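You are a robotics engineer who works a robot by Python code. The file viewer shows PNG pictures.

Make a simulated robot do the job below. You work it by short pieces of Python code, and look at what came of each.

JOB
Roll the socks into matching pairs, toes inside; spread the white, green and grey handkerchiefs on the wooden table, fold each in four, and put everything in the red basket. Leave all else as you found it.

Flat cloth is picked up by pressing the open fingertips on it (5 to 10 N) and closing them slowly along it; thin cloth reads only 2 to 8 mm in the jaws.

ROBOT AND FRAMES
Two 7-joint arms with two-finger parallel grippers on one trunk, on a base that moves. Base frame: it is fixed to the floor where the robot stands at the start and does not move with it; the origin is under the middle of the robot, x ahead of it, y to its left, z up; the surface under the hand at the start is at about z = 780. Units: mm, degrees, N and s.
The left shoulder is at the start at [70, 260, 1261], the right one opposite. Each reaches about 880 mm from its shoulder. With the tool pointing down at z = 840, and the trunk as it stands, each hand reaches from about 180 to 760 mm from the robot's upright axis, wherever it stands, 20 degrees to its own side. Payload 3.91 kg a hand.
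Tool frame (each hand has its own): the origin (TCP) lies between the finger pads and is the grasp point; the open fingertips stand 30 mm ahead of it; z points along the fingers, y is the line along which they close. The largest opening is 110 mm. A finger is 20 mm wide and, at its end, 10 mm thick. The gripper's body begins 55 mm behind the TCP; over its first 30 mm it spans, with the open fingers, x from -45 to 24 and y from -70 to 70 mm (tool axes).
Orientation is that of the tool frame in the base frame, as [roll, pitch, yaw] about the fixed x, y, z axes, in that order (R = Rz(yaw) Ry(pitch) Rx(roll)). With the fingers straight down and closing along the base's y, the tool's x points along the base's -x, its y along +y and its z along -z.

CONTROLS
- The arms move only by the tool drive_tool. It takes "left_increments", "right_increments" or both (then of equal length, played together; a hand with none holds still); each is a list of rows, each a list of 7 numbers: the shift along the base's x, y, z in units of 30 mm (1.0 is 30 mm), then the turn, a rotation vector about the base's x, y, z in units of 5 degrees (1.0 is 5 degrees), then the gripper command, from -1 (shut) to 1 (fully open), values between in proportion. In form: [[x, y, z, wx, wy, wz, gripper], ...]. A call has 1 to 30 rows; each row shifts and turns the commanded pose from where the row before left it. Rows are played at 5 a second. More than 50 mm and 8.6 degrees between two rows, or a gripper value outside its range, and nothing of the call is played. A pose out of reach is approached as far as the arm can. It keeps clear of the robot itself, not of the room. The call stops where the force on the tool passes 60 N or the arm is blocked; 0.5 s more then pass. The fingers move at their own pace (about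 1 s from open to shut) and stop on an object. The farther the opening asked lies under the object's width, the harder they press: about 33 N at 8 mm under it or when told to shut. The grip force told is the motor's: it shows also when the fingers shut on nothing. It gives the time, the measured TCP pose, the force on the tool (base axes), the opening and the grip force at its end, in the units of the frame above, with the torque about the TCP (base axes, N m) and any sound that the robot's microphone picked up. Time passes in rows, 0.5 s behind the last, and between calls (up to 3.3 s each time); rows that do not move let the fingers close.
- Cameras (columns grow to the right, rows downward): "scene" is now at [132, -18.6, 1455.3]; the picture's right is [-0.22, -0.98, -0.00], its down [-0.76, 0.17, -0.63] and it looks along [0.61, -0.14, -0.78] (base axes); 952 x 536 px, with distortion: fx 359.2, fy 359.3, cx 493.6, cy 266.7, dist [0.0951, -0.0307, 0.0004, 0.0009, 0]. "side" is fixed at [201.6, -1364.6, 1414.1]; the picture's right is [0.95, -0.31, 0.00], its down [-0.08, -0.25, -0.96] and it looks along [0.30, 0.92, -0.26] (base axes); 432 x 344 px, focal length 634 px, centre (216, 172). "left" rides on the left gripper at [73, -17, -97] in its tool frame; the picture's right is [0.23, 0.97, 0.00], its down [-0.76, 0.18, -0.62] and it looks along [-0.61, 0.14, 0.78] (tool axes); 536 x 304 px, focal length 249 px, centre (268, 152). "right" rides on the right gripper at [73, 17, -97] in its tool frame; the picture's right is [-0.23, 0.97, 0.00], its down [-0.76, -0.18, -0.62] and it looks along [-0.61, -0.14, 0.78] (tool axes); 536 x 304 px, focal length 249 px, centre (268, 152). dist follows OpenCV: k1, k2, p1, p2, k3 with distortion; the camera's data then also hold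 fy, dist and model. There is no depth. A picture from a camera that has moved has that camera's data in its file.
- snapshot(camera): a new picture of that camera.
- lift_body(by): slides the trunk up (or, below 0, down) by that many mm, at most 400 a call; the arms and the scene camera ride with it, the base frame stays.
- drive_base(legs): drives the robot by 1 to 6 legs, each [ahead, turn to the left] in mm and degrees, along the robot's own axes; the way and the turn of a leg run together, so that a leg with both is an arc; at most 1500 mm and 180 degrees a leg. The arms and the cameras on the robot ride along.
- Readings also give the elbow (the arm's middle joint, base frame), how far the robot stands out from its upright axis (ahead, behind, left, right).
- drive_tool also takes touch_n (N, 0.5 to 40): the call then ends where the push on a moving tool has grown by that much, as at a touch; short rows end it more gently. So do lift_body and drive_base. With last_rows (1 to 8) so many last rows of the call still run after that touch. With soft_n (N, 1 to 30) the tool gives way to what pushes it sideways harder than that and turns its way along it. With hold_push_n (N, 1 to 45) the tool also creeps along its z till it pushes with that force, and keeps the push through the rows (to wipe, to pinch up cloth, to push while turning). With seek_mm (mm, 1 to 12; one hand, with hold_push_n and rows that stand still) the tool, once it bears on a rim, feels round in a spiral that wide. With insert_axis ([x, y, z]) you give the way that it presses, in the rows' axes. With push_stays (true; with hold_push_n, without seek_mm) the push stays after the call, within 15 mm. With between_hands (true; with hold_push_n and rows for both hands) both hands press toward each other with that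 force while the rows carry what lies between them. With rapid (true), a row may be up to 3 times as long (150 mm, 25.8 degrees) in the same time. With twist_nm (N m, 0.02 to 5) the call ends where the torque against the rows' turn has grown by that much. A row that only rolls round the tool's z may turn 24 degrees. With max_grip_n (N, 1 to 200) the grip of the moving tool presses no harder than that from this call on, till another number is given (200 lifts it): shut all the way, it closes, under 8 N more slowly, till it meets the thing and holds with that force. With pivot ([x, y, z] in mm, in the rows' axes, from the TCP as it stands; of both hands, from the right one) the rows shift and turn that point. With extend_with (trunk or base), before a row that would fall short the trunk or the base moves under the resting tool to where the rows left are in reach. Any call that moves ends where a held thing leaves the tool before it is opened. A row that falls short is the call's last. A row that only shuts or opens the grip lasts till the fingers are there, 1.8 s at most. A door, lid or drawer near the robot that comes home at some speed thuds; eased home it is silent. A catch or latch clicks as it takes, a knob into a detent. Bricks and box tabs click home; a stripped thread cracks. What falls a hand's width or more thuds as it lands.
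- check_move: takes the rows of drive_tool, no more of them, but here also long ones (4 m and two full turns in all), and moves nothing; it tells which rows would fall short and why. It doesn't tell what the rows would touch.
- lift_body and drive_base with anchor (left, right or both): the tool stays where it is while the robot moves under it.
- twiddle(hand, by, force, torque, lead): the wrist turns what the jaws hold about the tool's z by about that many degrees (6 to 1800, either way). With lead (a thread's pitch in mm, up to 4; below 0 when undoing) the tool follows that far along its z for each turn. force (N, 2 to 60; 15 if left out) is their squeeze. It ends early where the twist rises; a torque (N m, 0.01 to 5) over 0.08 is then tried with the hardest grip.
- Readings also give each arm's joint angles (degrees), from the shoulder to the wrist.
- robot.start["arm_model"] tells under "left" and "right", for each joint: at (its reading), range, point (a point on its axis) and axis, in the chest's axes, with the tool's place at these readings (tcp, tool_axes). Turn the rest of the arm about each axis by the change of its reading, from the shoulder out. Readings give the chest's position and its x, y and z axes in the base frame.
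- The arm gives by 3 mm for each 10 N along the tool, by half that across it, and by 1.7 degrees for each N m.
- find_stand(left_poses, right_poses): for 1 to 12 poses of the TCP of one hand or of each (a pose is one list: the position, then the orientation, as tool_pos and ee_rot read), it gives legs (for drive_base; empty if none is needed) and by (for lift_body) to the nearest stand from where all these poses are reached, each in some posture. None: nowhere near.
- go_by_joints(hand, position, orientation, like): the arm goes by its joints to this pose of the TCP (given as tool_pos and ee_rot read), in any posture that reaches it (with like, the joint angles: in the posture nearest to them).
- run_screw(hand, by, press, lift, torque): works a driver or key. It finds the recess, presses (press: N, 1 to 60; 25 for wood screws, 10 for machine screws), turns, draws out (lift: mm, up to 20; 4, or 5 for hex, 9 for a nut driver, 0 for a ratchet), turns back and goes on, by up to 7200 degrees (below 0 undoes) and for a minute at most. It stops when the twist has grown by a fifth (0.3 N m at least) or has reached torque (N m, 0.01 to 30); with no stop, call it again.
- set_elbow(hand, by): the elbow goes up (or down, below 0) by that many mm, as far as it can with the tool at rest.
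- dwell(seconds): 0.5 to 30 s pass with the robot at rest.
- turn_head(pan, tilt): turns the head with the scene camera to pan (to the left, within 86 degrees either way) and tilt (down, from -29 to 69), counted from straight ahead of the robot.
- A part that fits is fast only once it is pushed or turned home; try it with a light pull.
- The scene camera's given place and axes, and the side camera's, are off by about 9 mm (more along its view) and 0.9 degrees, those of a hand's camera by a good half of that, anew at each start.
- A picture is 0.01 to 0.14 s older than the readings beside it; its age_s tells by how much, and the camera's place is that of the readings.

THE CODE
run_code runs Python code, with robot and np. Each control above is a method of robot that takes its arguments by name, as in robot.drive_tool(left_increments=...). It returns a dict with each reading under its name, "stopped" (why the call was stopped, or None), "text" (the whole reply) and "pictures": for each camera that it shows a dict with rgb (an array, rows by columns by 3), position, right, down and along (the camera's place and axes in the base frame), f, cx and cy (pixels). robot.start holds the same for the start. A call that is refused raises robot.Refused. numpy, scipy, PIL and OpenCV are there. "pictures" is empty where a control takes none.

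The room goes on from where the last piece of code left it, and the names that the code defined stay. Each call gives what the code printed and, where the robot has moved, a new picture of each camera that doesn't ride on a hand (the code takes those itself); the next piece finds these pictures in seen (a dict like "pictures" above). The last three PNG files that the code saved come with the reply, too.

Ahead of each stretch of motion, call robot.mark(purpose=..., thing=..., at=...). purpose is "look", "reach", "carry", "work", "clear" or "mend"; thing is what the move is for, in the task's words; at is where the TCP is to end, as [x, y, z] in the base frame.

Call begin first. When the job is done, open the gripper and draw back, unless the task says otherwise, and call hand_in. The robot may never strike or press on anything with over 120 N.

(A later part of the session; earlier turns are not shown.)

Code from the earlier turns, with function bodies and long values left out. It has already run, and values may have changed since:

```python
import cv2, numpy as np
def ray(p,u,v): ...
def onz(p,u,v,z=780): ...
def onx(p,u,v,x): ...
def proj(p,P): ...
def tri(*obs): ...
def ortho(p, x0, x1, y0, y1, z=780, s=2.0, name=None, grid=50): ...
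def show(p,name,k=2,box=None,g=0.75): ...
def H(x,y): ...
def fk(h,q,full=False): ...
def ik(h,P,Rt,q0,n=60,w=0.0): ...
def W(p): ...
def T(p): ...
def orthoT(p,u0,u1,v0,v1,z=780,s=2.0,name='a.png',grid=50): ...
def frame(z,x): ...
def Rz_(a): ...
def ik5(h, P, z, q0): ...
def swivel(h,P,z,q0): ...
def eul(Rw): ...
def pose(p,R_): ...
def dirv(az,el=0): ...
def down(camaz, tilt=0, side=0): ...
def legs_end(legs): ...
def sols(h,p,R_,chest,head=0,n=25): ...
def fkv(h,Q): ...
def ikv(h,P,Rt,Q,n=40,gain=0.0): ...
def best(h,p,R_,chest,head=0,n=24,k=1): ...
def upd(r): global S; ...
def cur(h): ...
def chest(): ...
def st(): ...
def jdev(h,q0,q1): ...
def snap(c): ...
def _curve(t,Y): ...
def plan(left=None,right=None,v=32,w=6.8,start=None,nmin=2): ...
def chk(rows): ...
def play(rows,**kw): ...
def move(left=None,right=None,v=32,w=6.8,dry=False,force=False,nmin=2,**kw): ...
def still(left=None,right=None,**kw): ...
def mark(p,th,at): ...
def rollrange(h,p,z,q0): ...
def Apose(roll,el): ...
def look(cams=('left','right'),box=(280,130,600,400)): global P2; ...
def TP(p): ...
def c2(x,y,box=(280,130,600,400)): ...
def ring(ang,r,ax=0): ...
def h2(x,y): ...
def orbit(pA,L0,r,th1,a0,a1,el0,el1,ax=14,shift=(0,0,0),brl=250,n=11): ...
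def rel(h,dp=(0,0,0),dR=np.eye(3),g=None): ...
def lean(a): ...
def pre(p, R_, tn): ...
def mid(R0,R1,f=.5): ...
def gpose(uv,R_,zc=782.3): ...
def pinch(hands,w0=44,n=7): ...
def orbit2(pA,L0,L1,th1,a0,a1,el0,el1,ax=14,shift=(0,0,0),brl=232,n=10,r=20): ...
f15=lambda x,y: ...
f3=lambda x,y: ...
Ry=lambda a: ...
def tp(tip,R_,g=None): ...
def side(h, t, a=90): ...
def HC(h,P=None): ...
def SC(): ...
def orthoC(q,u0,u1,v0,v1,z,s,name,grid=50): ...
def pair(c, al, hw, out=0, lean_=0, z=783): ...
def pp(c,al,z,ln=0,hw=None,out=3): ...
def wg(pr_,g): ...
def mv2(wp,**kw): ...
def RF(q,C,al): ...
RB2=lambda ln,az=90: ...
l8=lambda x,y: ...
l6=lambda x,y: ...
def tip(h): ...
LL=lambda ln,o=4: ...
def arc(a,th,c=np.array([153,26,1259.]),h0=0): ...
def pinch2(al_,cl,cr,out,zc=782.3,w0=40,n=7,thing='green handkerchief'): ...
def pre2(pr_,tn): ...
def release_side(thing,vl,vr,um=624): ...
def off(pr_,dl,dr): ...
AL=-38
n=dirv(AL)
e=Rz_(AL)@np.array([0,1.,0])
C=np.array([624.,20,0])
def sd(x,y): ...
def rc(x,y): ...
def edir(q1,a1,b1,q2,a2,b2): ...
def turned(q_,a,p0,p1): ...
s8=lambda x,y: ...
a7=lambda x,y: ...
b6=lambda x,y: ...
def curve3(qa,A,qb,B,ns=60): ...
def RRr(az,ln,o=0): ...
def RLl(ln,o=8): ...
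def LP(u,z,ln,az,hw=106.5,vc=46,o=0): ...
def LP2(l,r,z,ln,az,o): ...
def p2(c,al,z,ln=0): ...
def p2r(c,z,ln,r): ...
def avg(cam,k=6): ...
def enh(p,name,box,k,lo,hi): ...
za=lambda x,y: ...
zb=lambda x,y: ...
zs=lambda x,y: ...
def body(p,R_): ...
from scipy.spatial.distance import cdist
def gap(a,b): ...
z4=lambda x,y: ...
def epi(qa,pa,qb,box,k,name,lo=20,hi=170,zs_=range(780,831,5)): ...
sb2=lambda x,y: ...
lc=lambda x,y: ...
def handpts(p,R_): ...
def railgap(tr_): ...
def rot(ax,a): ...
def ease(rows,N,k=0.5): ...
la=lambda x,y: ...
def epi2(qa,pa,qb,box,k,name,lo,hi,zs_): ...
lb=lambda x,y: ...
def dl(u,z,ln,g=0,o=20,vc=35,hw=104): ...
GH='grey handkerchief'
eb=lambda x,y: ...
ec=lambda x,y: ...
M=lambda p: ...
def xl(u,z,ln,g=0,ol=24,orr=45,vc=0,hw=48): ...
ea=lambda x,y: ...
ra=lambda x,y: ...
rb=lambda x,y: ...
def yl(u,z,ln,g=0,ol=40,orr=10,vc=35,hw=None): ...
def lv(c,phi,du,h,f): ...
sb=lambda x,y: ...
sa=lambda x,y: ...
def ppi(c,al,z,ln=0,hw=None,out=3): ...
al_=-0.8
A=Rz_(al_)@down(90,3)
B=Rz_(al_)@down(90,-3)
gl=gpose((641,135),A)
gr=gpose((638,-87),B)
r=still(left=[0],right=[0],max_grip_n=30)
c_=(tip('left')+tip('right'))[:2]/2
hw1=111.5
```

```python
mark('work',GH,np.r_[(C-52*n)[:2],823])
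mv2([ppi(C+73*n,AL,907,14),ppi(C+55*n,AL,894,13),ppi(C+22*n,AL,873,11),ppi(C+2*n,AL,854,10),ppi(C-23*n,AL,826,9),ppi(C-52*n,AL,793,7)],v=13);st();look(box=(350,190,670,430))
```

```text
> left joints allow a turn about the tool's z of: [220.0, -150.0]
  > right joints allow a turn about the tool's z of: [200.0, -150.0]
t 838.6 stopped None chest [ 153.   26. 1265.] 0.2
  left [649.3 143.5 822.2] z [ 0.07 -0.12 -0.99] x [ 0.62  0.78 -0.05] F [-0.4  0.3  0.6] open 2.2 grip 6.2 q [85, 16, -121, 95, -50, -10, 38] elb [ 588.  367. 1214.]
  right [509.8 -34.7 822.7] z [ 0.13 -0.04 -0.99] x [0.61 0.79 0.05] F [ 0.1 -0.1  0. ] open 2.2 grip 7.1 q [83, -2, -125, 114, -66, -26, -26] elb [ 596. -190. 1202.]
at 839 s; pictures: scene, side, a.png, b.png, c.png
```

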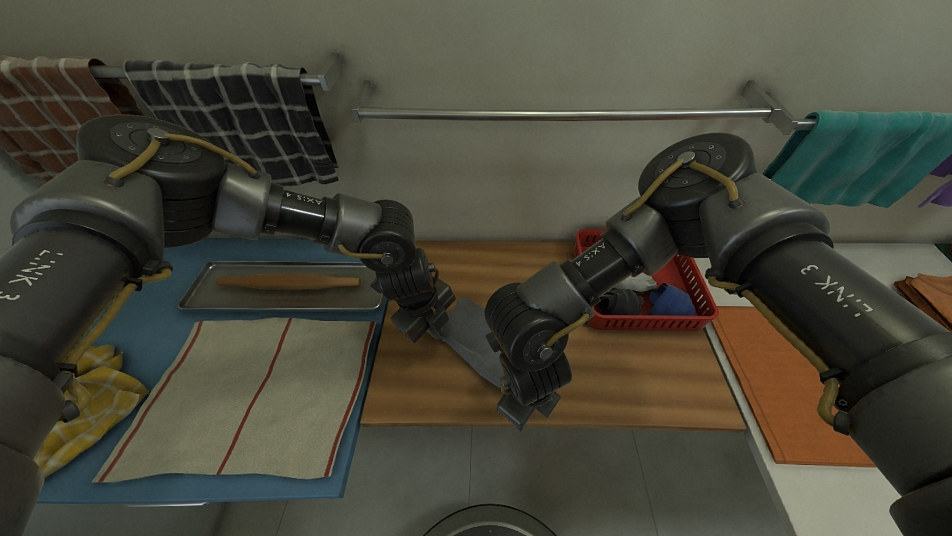

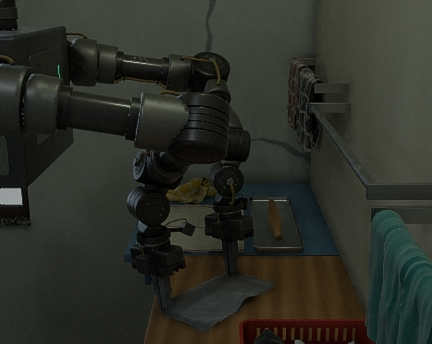

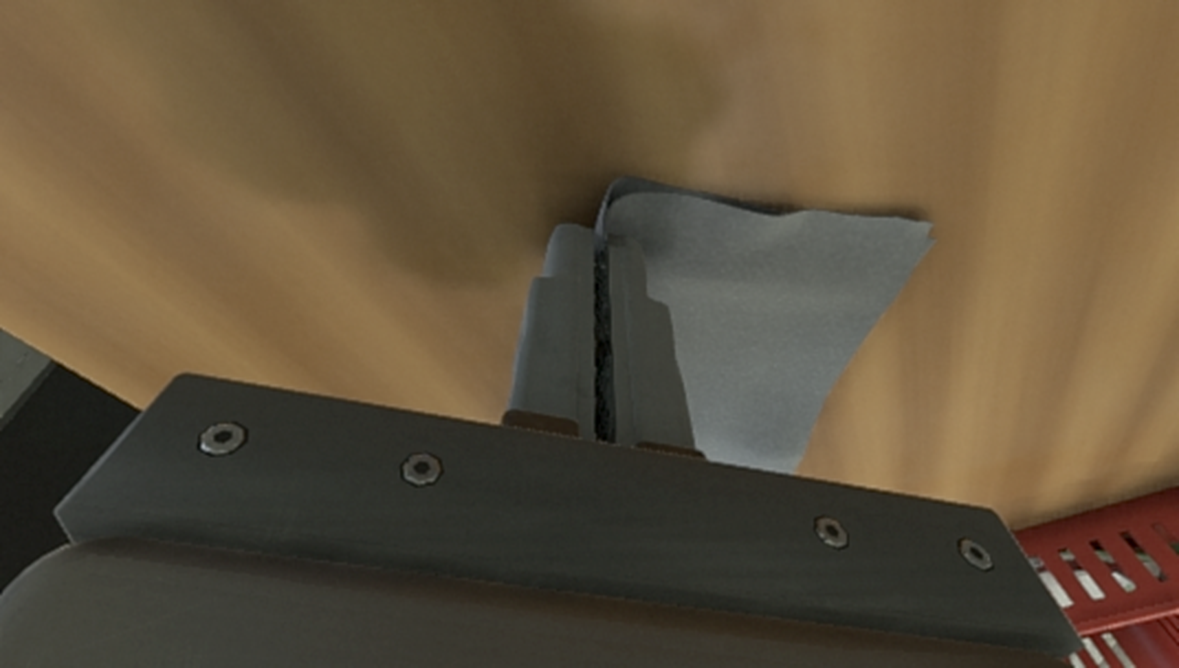

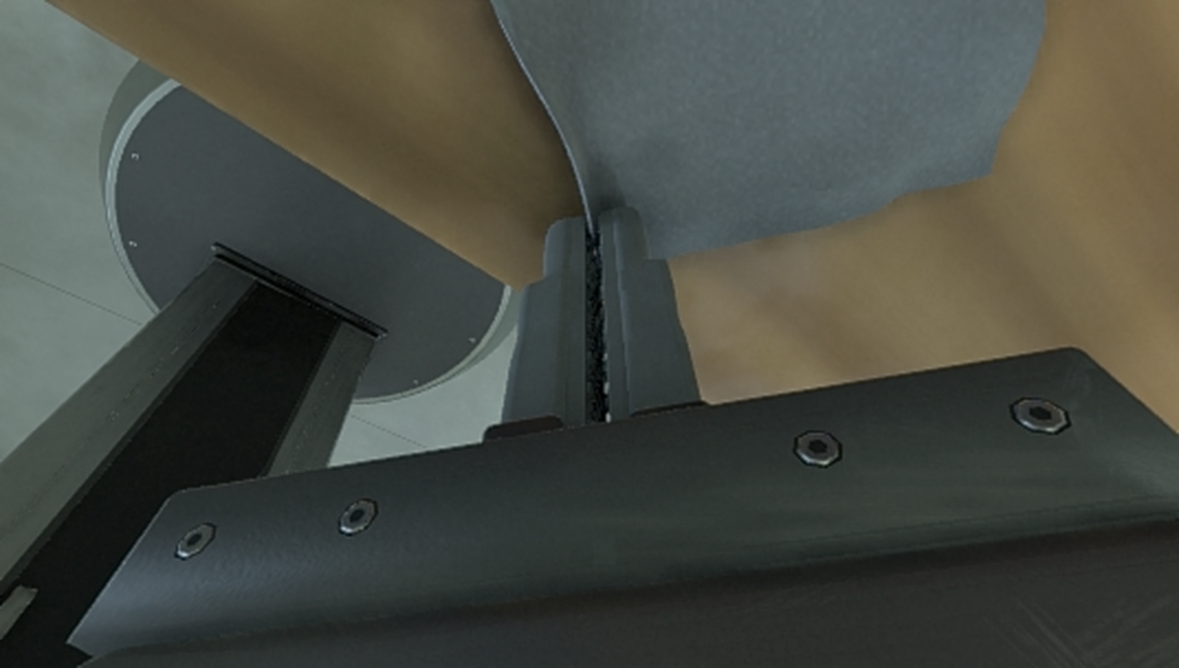

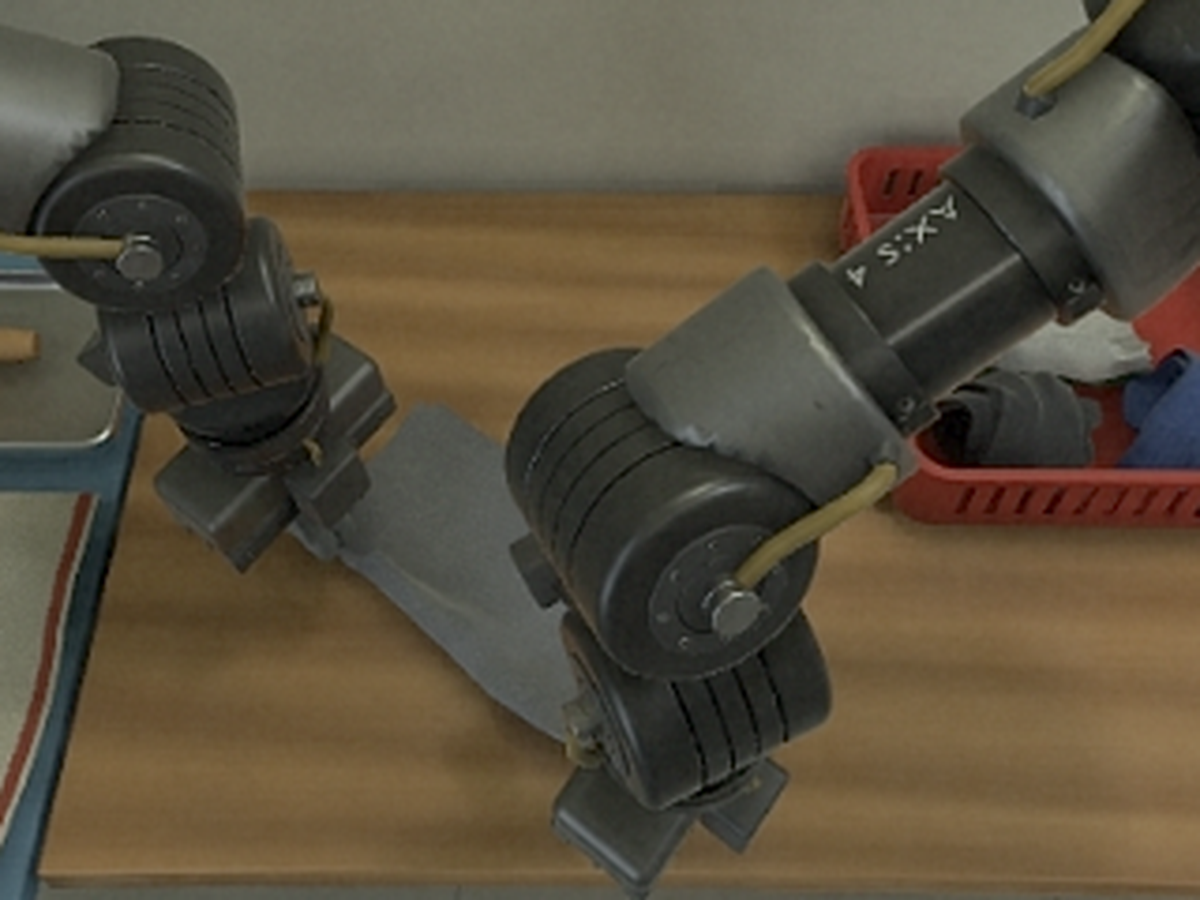

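```python
mark('clear',GH,np.r_[(C-82*n)[:2],838])
mv2([wg(ppi(C-56*n,AL,792,7),12),wg(ppi(C-65*n,AL,793,6),28),wg(ppi(C-82*n,AL,808,3),34)],v=8)
mark('reach',GH,np.r_[C[:2],888])
RR=cur('right')[1];wp=[wg(pp(C-70*n,AL+8,845,1,110,4),40),wg(pp(C-30*n,AL+48,865,0,88,9),50),wg(pp(C,AL+90,858,0,56,12),56)]
Rf=wp[-1][1][1]
wp=[(a,tp(b[0]+30*b[1][:,2],mid(RR,Rf,f),b[2])) for (a,b),f in zip(wp,(.12,.6,1))]
rows,trk=mv2(wp,v=26,w=7.5,dry=True)
print([float(cdist(handpts(a,b),handpts(c,d)).min().round()) for a,b,c,d in zip(trk['left'][0],trk['left'][1],trk['right'][0],trk['right'][1])])
if min(cdist(handpts(a,b),handpts(c,d)).min() for a,b,c,d in zip(trk['left'][0],trk['left'][1],trk['right'][0],trk['right'][1]))>15:
    play(rows);st()
    P2={c:avg(c,4) for c in('left','right','scene','side')}
    orthoC(RF(HC('left'),C,AL),-100,100,-160,160,786,3.6,'a.png',20);orthoC(RF(HC('right'),C,AL),-100,100,-160,160,786,3.6,'b.png',20);show(P2['scene'],'c.png',3.75,(350,190,670,430))
```

```text
> left joints allow a turn about the tool's z of: [220.0, -140.0]
  > right joints allow a turn about the tool's z of: [200.0, -150.0]
rows 15 every row is in reach
[97.0, 93.0, 87.0, 83.0, 81.0, 84.0, 82.0, 81.0, 78.0, 71.0, 58.0, 51.0, 46.0, 50.0, 54.0, 59.0]
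  > left joints allow a turn about the tool's z of: [330.0, -20.0]
  > right joints allow a turn about the tool's z of: [160.0, -210.0]
t 843.7 stopped None chest [ 153.   26. 1264.] 0.2
  left [574.6  58.5 886.3] z [ 0.16 -0.13 -0.98] x [-0.77  0.6  -0.21] F [-0.5  0.5  0.6] open 55.8 grip 0.1 q [85, 7, -110, 112, -67, -23, 154] elb [ 597.  307. 1221.]
  right [673.2 -18.5 886.8] z [-0.16  0.12 -0.98] x [ 0.77 -0.6  -0.2 ] F [ 0.1 -0.2 -0.3] open 56.1 grip 0.0 q [85, 6, -107, 76, -68, 11, 19] elb [ 601. -244. 1223.]
at 844 s; pictures: scene, side, a.png, b.png, c.png
```

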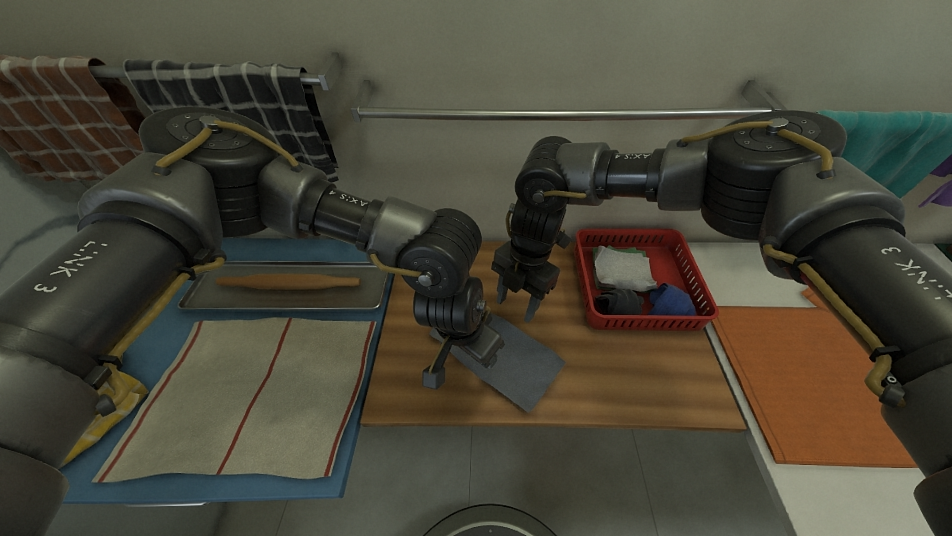

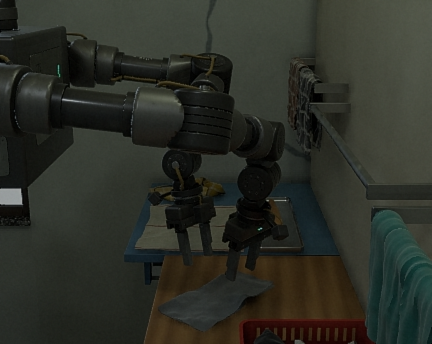

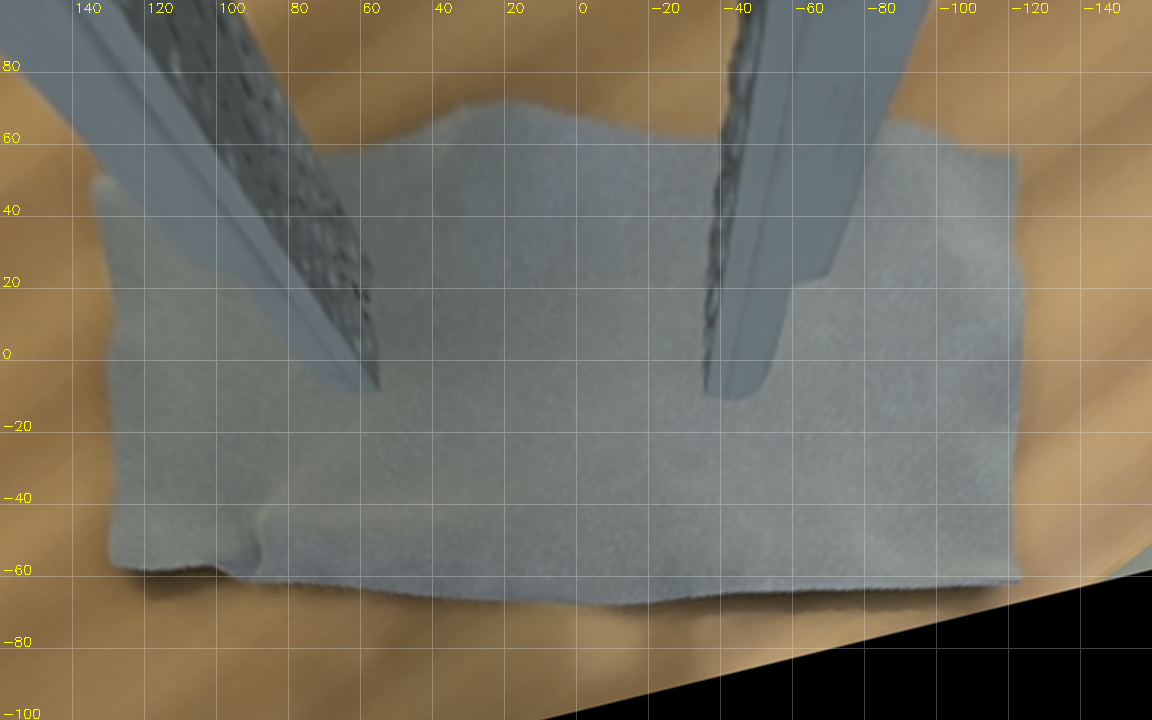

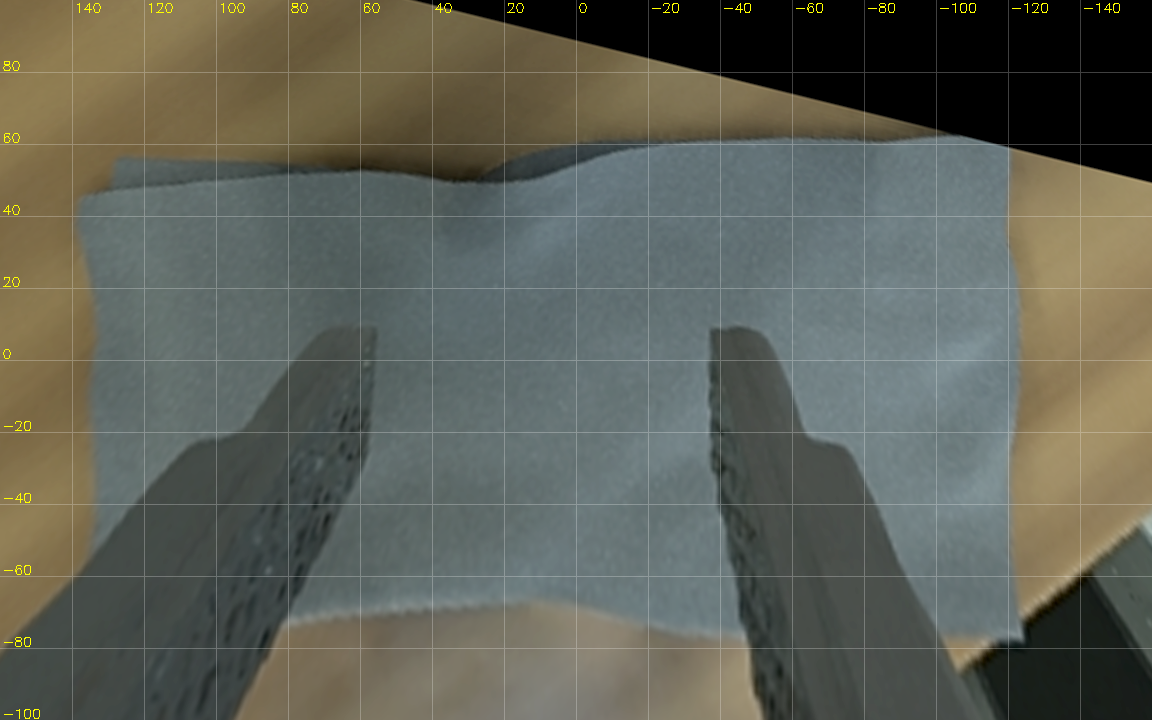

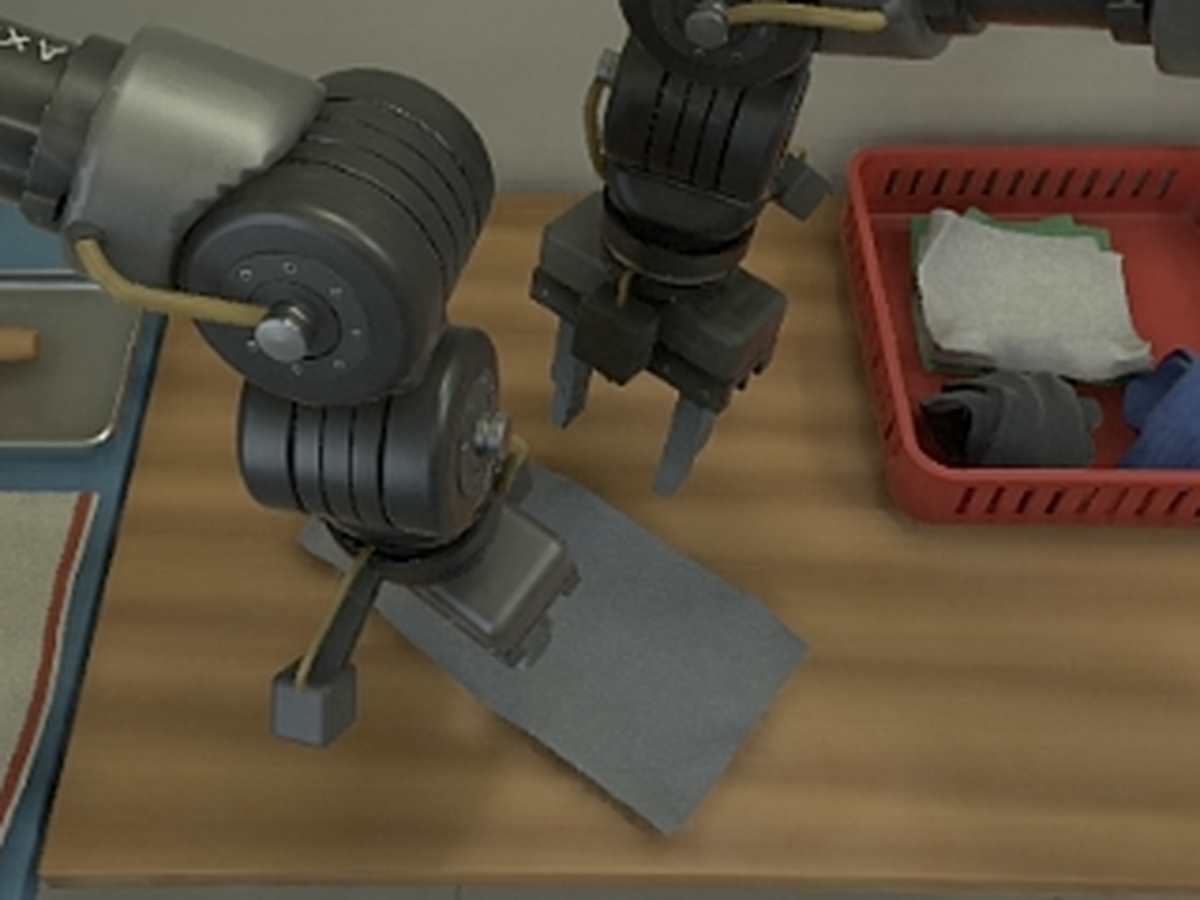

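```python
cl=(C-48*n+7*e)[:2];cr=(C+29*n+7.5*e)[:2]
pinch2(AL+90,cl,cr,13,785,60,10,thing=GH)
print(tip('left'),tip('right'),np.linalg.norm(tip('left')-tip('right'))/2)
P2={c:avg(c,5) for c in('left','right','scene','side')}
show(P2['left'],'a.png',2.2);show(P2['right'],'b.png',2.2);enh(P2['right'],'c.png',(220,50,320,150),9,30,160)
```

```text
> left joints allow a turn about the tool's z of: [330.0, -30.0]
  > right joints allow a turn about the tool's z of: [170.0, -210.0]
  > left joints allow a turn about the tool's z of: [330.0, -40.0]
  > right joints allow a turn about the tool's z of: [170.0, -210.0]
t 854.6 stopped None chest [ 151.   26. 1264.] 0.2
  left [586.7  57.1 813. ] z [ 0.18 -0.14 -0.97] x [-0.77  0.6  -0.23] F [-0.6 -0.1 10.5] open 3.7 grip 8.8 q [76, 7, -114, 101, -59, -29, 142] elb [ 587.  309. 1164.]
  right [654.7   6.  812.8] z [-0.17  0.14 -0.98] x [ 0.77 -0.6  -0.22] F [0.8 0.5 8.7] open 2.8 grip 21.3 q [77, 2, -110, 68, -63, 8, 16] elb [ 590. -217. 1169.]
[592.17471982  52.87815331 783.80463382] [649.54234399  10.25474871 783.54623228] 35.73466697277813
at 855 s; pictures: scene, side, a.png, b.png, c.png
```

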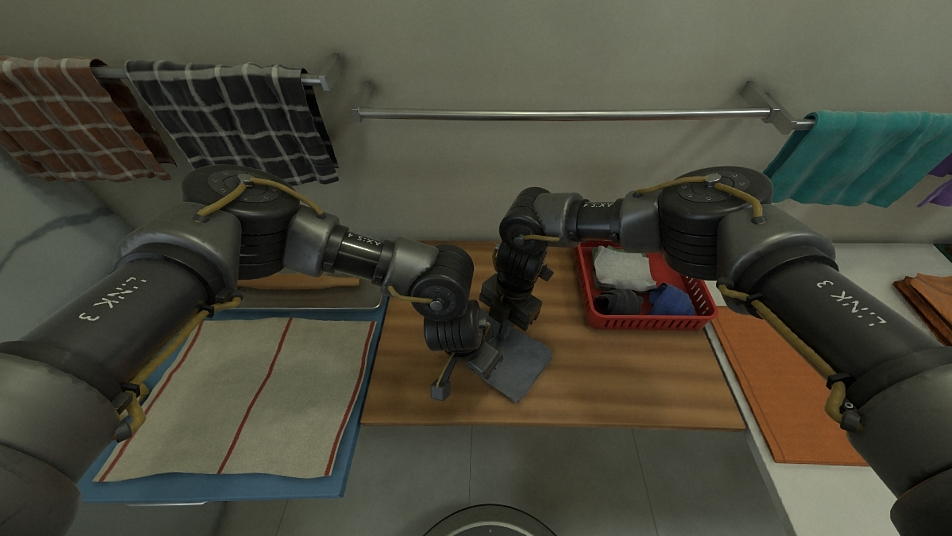

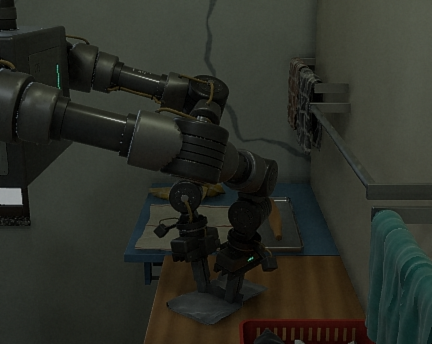

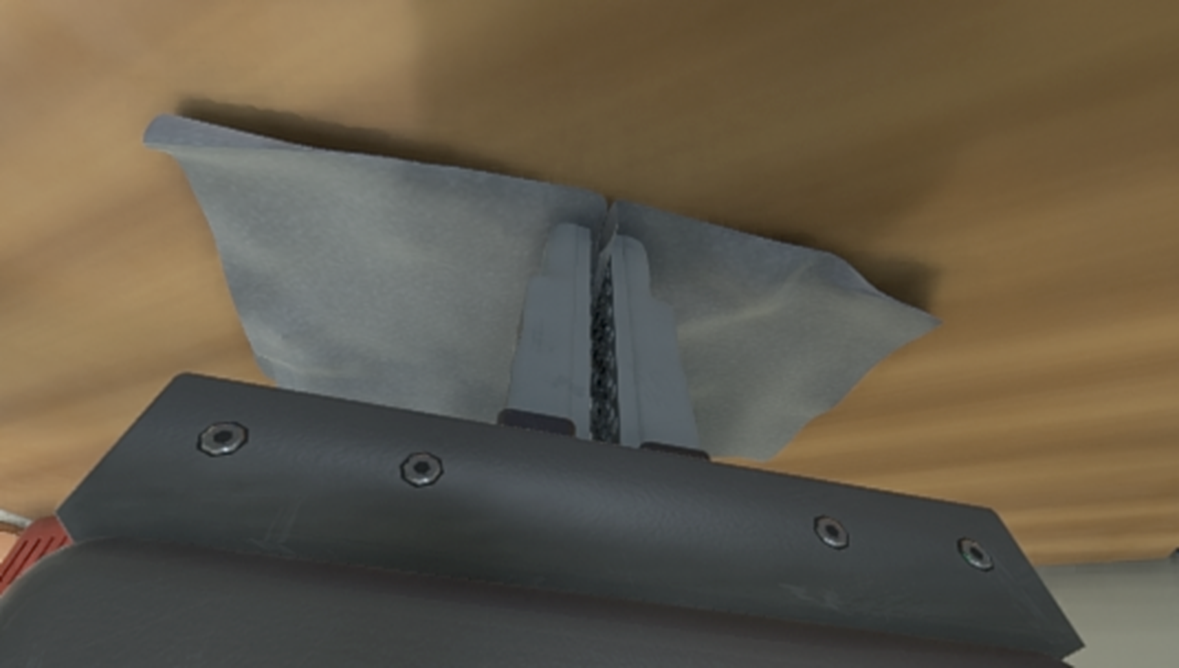

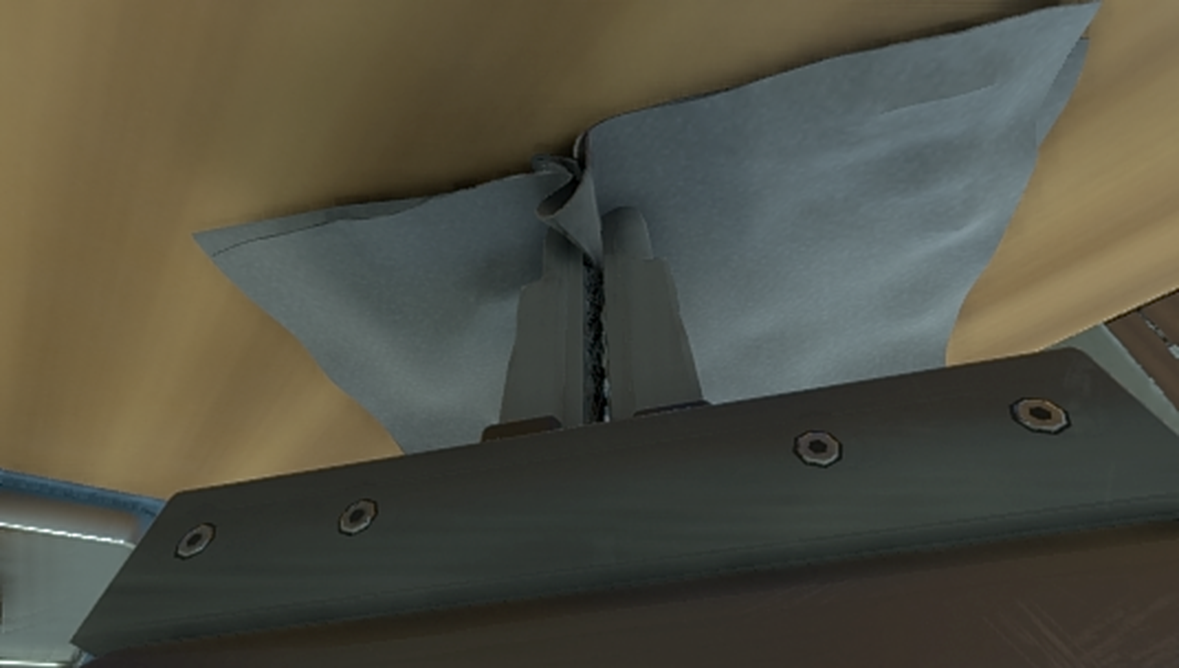

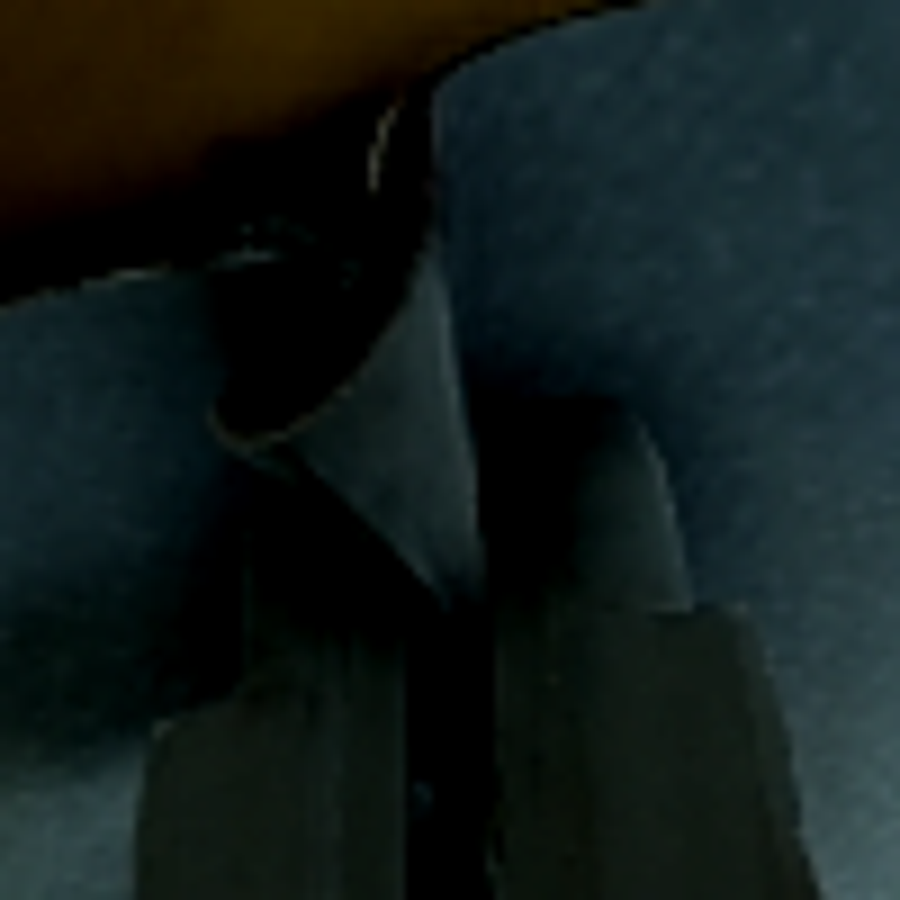

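```python
q=avg('right',14);enh(q,'a.png',(230,48,295,125),14,5,100)
q=avg('left',10);enh(q,'b.png',(245,78,305,135),16,20,150)
q=avg('side',14);enh(q,'c.png',(160,270,275,330),10,10,90)
```

```text
at 855 s; pictures: a.png, b.png, c.png
```

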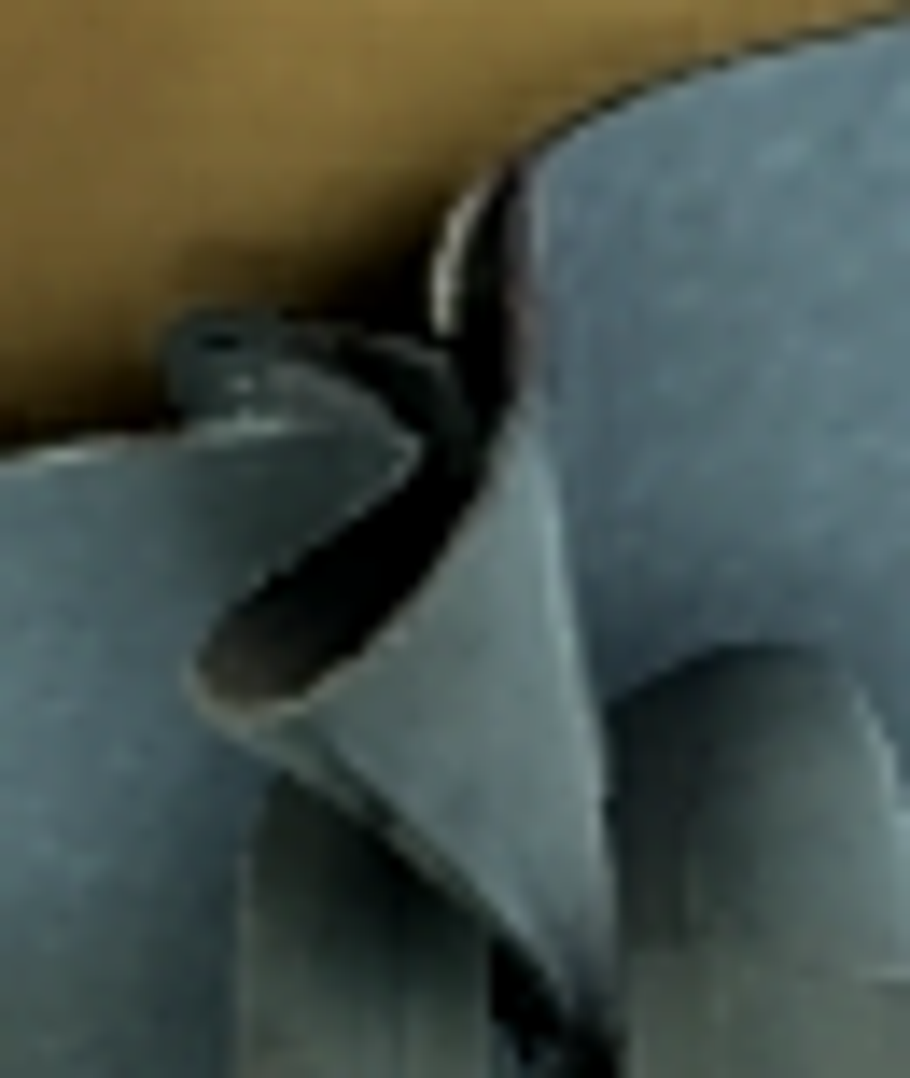

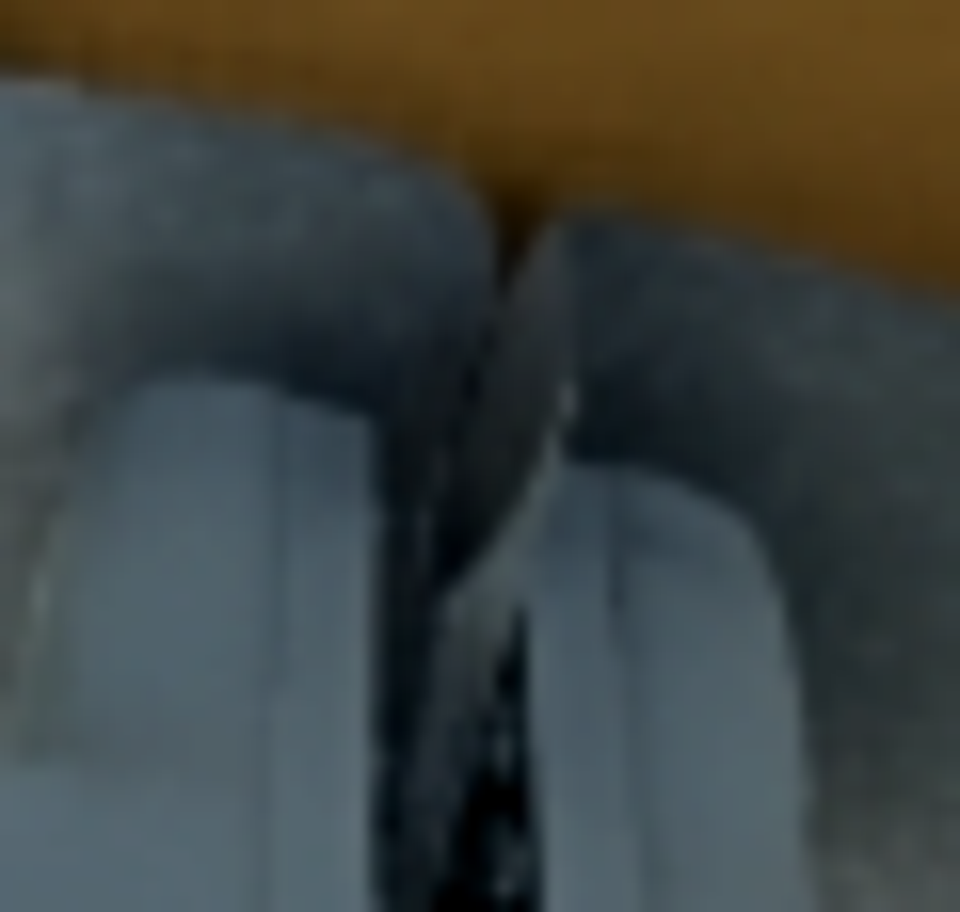

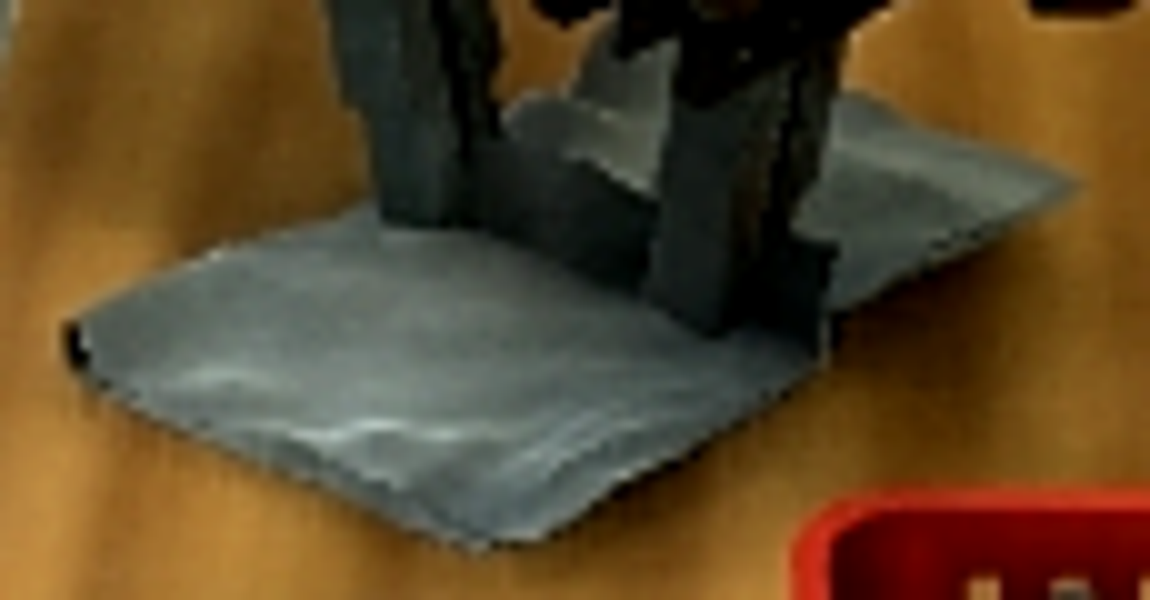

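```python
tl,tr_=tip('left'),tip('right');cm=((tl+tr_)/2)[:2];al2=np.degrees(np.arctan2(*(tl-tr_)[[1,0]]))-90;print(cm,al2)
hw2=35.2;OUT=13
mark('work',GH,(680,8,985))
mv2([p2(cm,al2,795),p2(cm,al2,820)],v=10);st()
P2={c:avg(c,6) for c in('left','right','scene','side')}
show(P2['left'],'a.png',2.2);show(P2['right'],'b.png',2.2);enh(P2['right'],'c.png',(210,15,320,135),9,5,120)
```

```text
[620.85853191  31.56645101] 53.38812737928279
  > left joints allow a turn about the tool's z of: [330.0, -30.0]
  > right joints allow a turn about the tool's z of: [160.0, -210.0]
t 856.1 stopped None chest [ 153.   26. 1264.] 0.2
  left [587.6  57.7 845.3] z [ 0.18 -0.13 -0.98] x [-0.79  0.58 -0.22] F [-0.6  0.1  0.6] open 3.7 grip 9.0 q [80, 7, -111, 105, -64, -26, 148] elb [ 593.  308. 1186.]
  right [655.2   6.1 844.8] z [-0.19  0.14 -0.97] x [ 0.78 -0.58 -0.23] F [ 0.1 -0.2 -0.4] open 2.8 grip 20.7 q [80, 3, -108, 72, -66, 9, 17] elb [ 596. -222. 1190.]
at 856 s; pictures: scene, side, a.png, b.png, c.png
```

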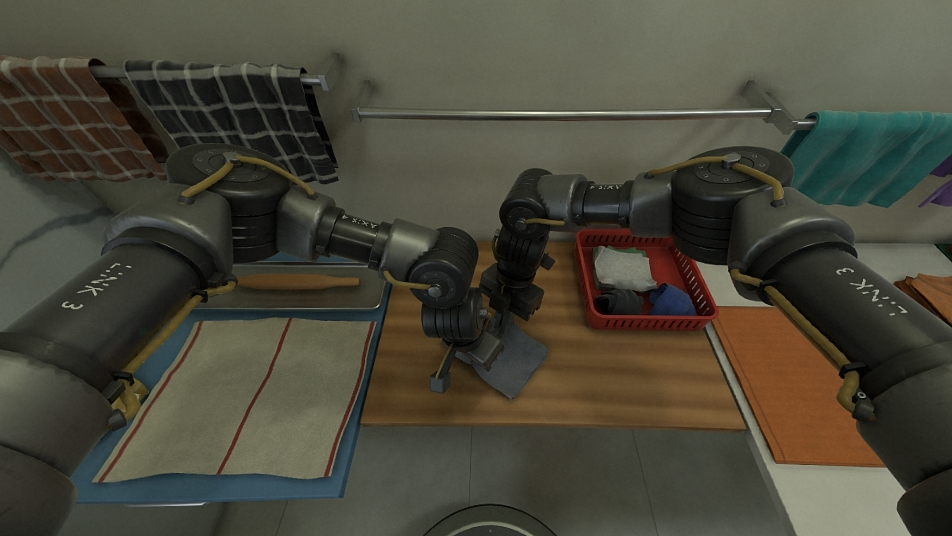

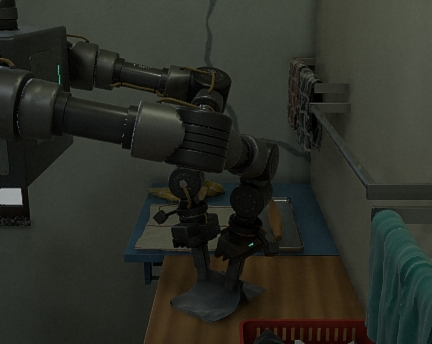

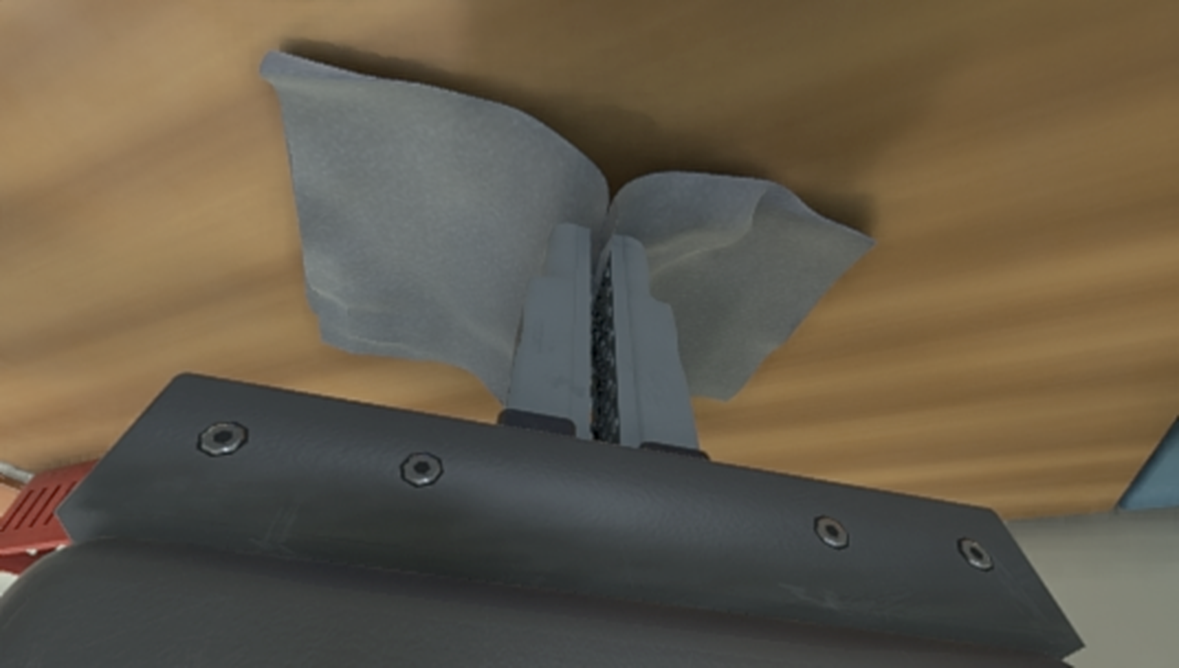

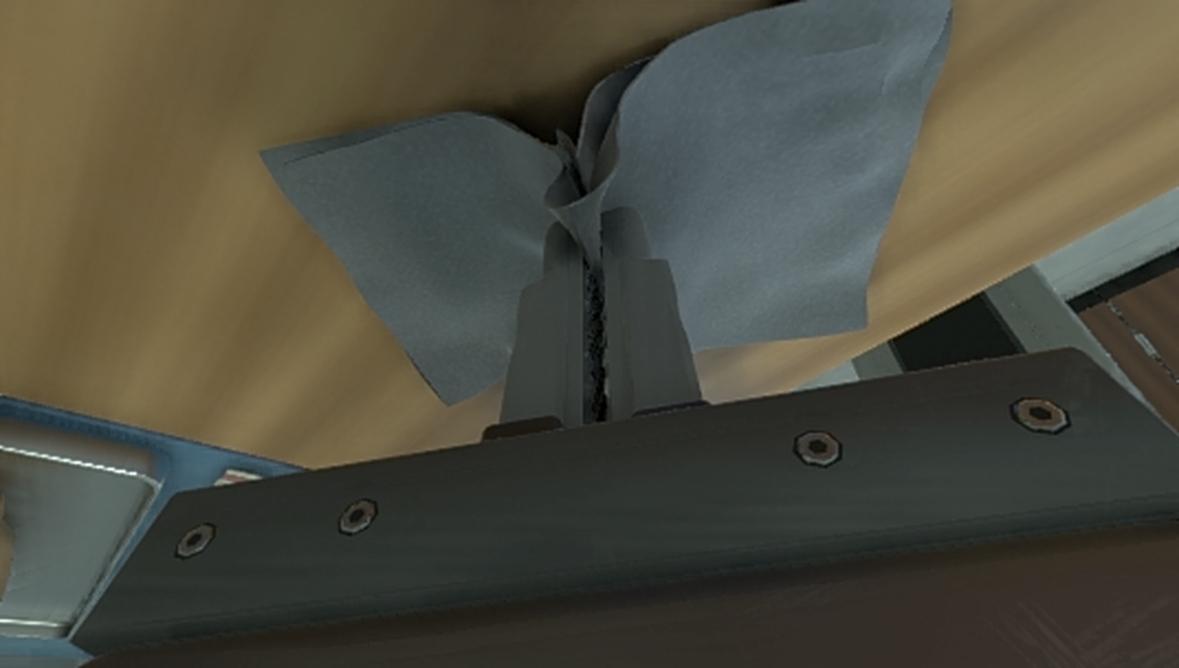

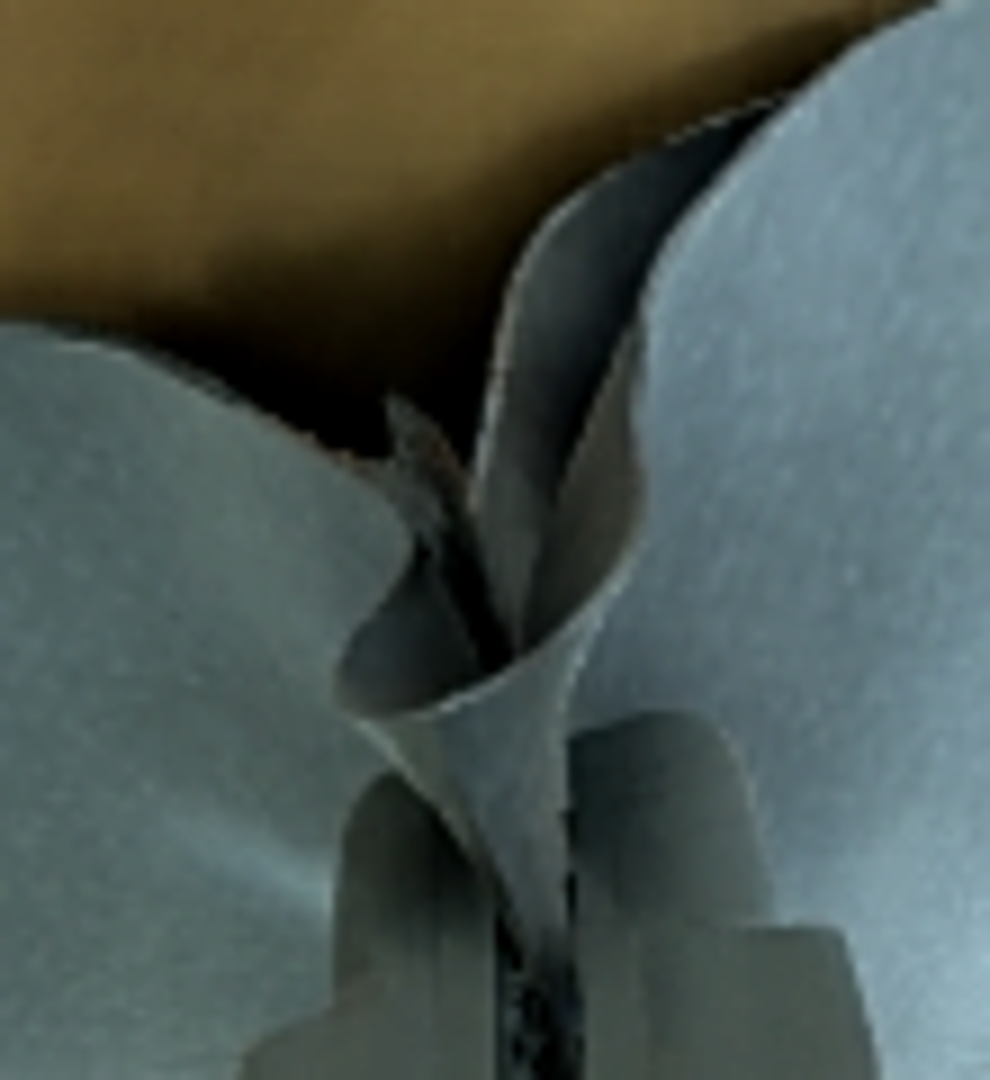

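```python
mv2([p2(cm+[3,-1],al2-1,850,1),p2(cm+[6,-2],al2-2,874,2)],v=13);st()
P2={c:avg(c,6) for c in('left','right','scene','side')}
show(P2['left'],'a.png',2.2);enh(P2['side'],'b.png',(165,245,275,330),10,10,90);enh(P2['right'],'c.png',(205,0,345,135),8,5,130)
```

```text
> left joints allow a turn about the tool's z of: [330.0, -20.0]
  > right joints allow a turn about the tool's z of: [150.0, -220.0]
t 857.6 stopped None chest [ 153.   26. 1264.] 0.2
  left [593.9  54.7 902.7] z [ 0.19 -0.11 -0.97] x [-0.76  0.62 -0.22] F [-0.4  0.3  0.3] open 3.7 grip 9.0 q [87, 6, -108, 110, -69, -22, 153] elb [ 600.  300. 1235.]
  right [659.7   2.8 903.4] z [-0.16  0.16 -0.97] x [ 0.77 -0.6  -0.22] F [-0.1 -0.5 -0.2] open 2.8 grip 20.5 q [85, 7, -103, 80, -69, 9, 22] elb [ 601. -246. 1224.]
at 858 s; pictures: scene, side, a.png, b.png, c.png
```

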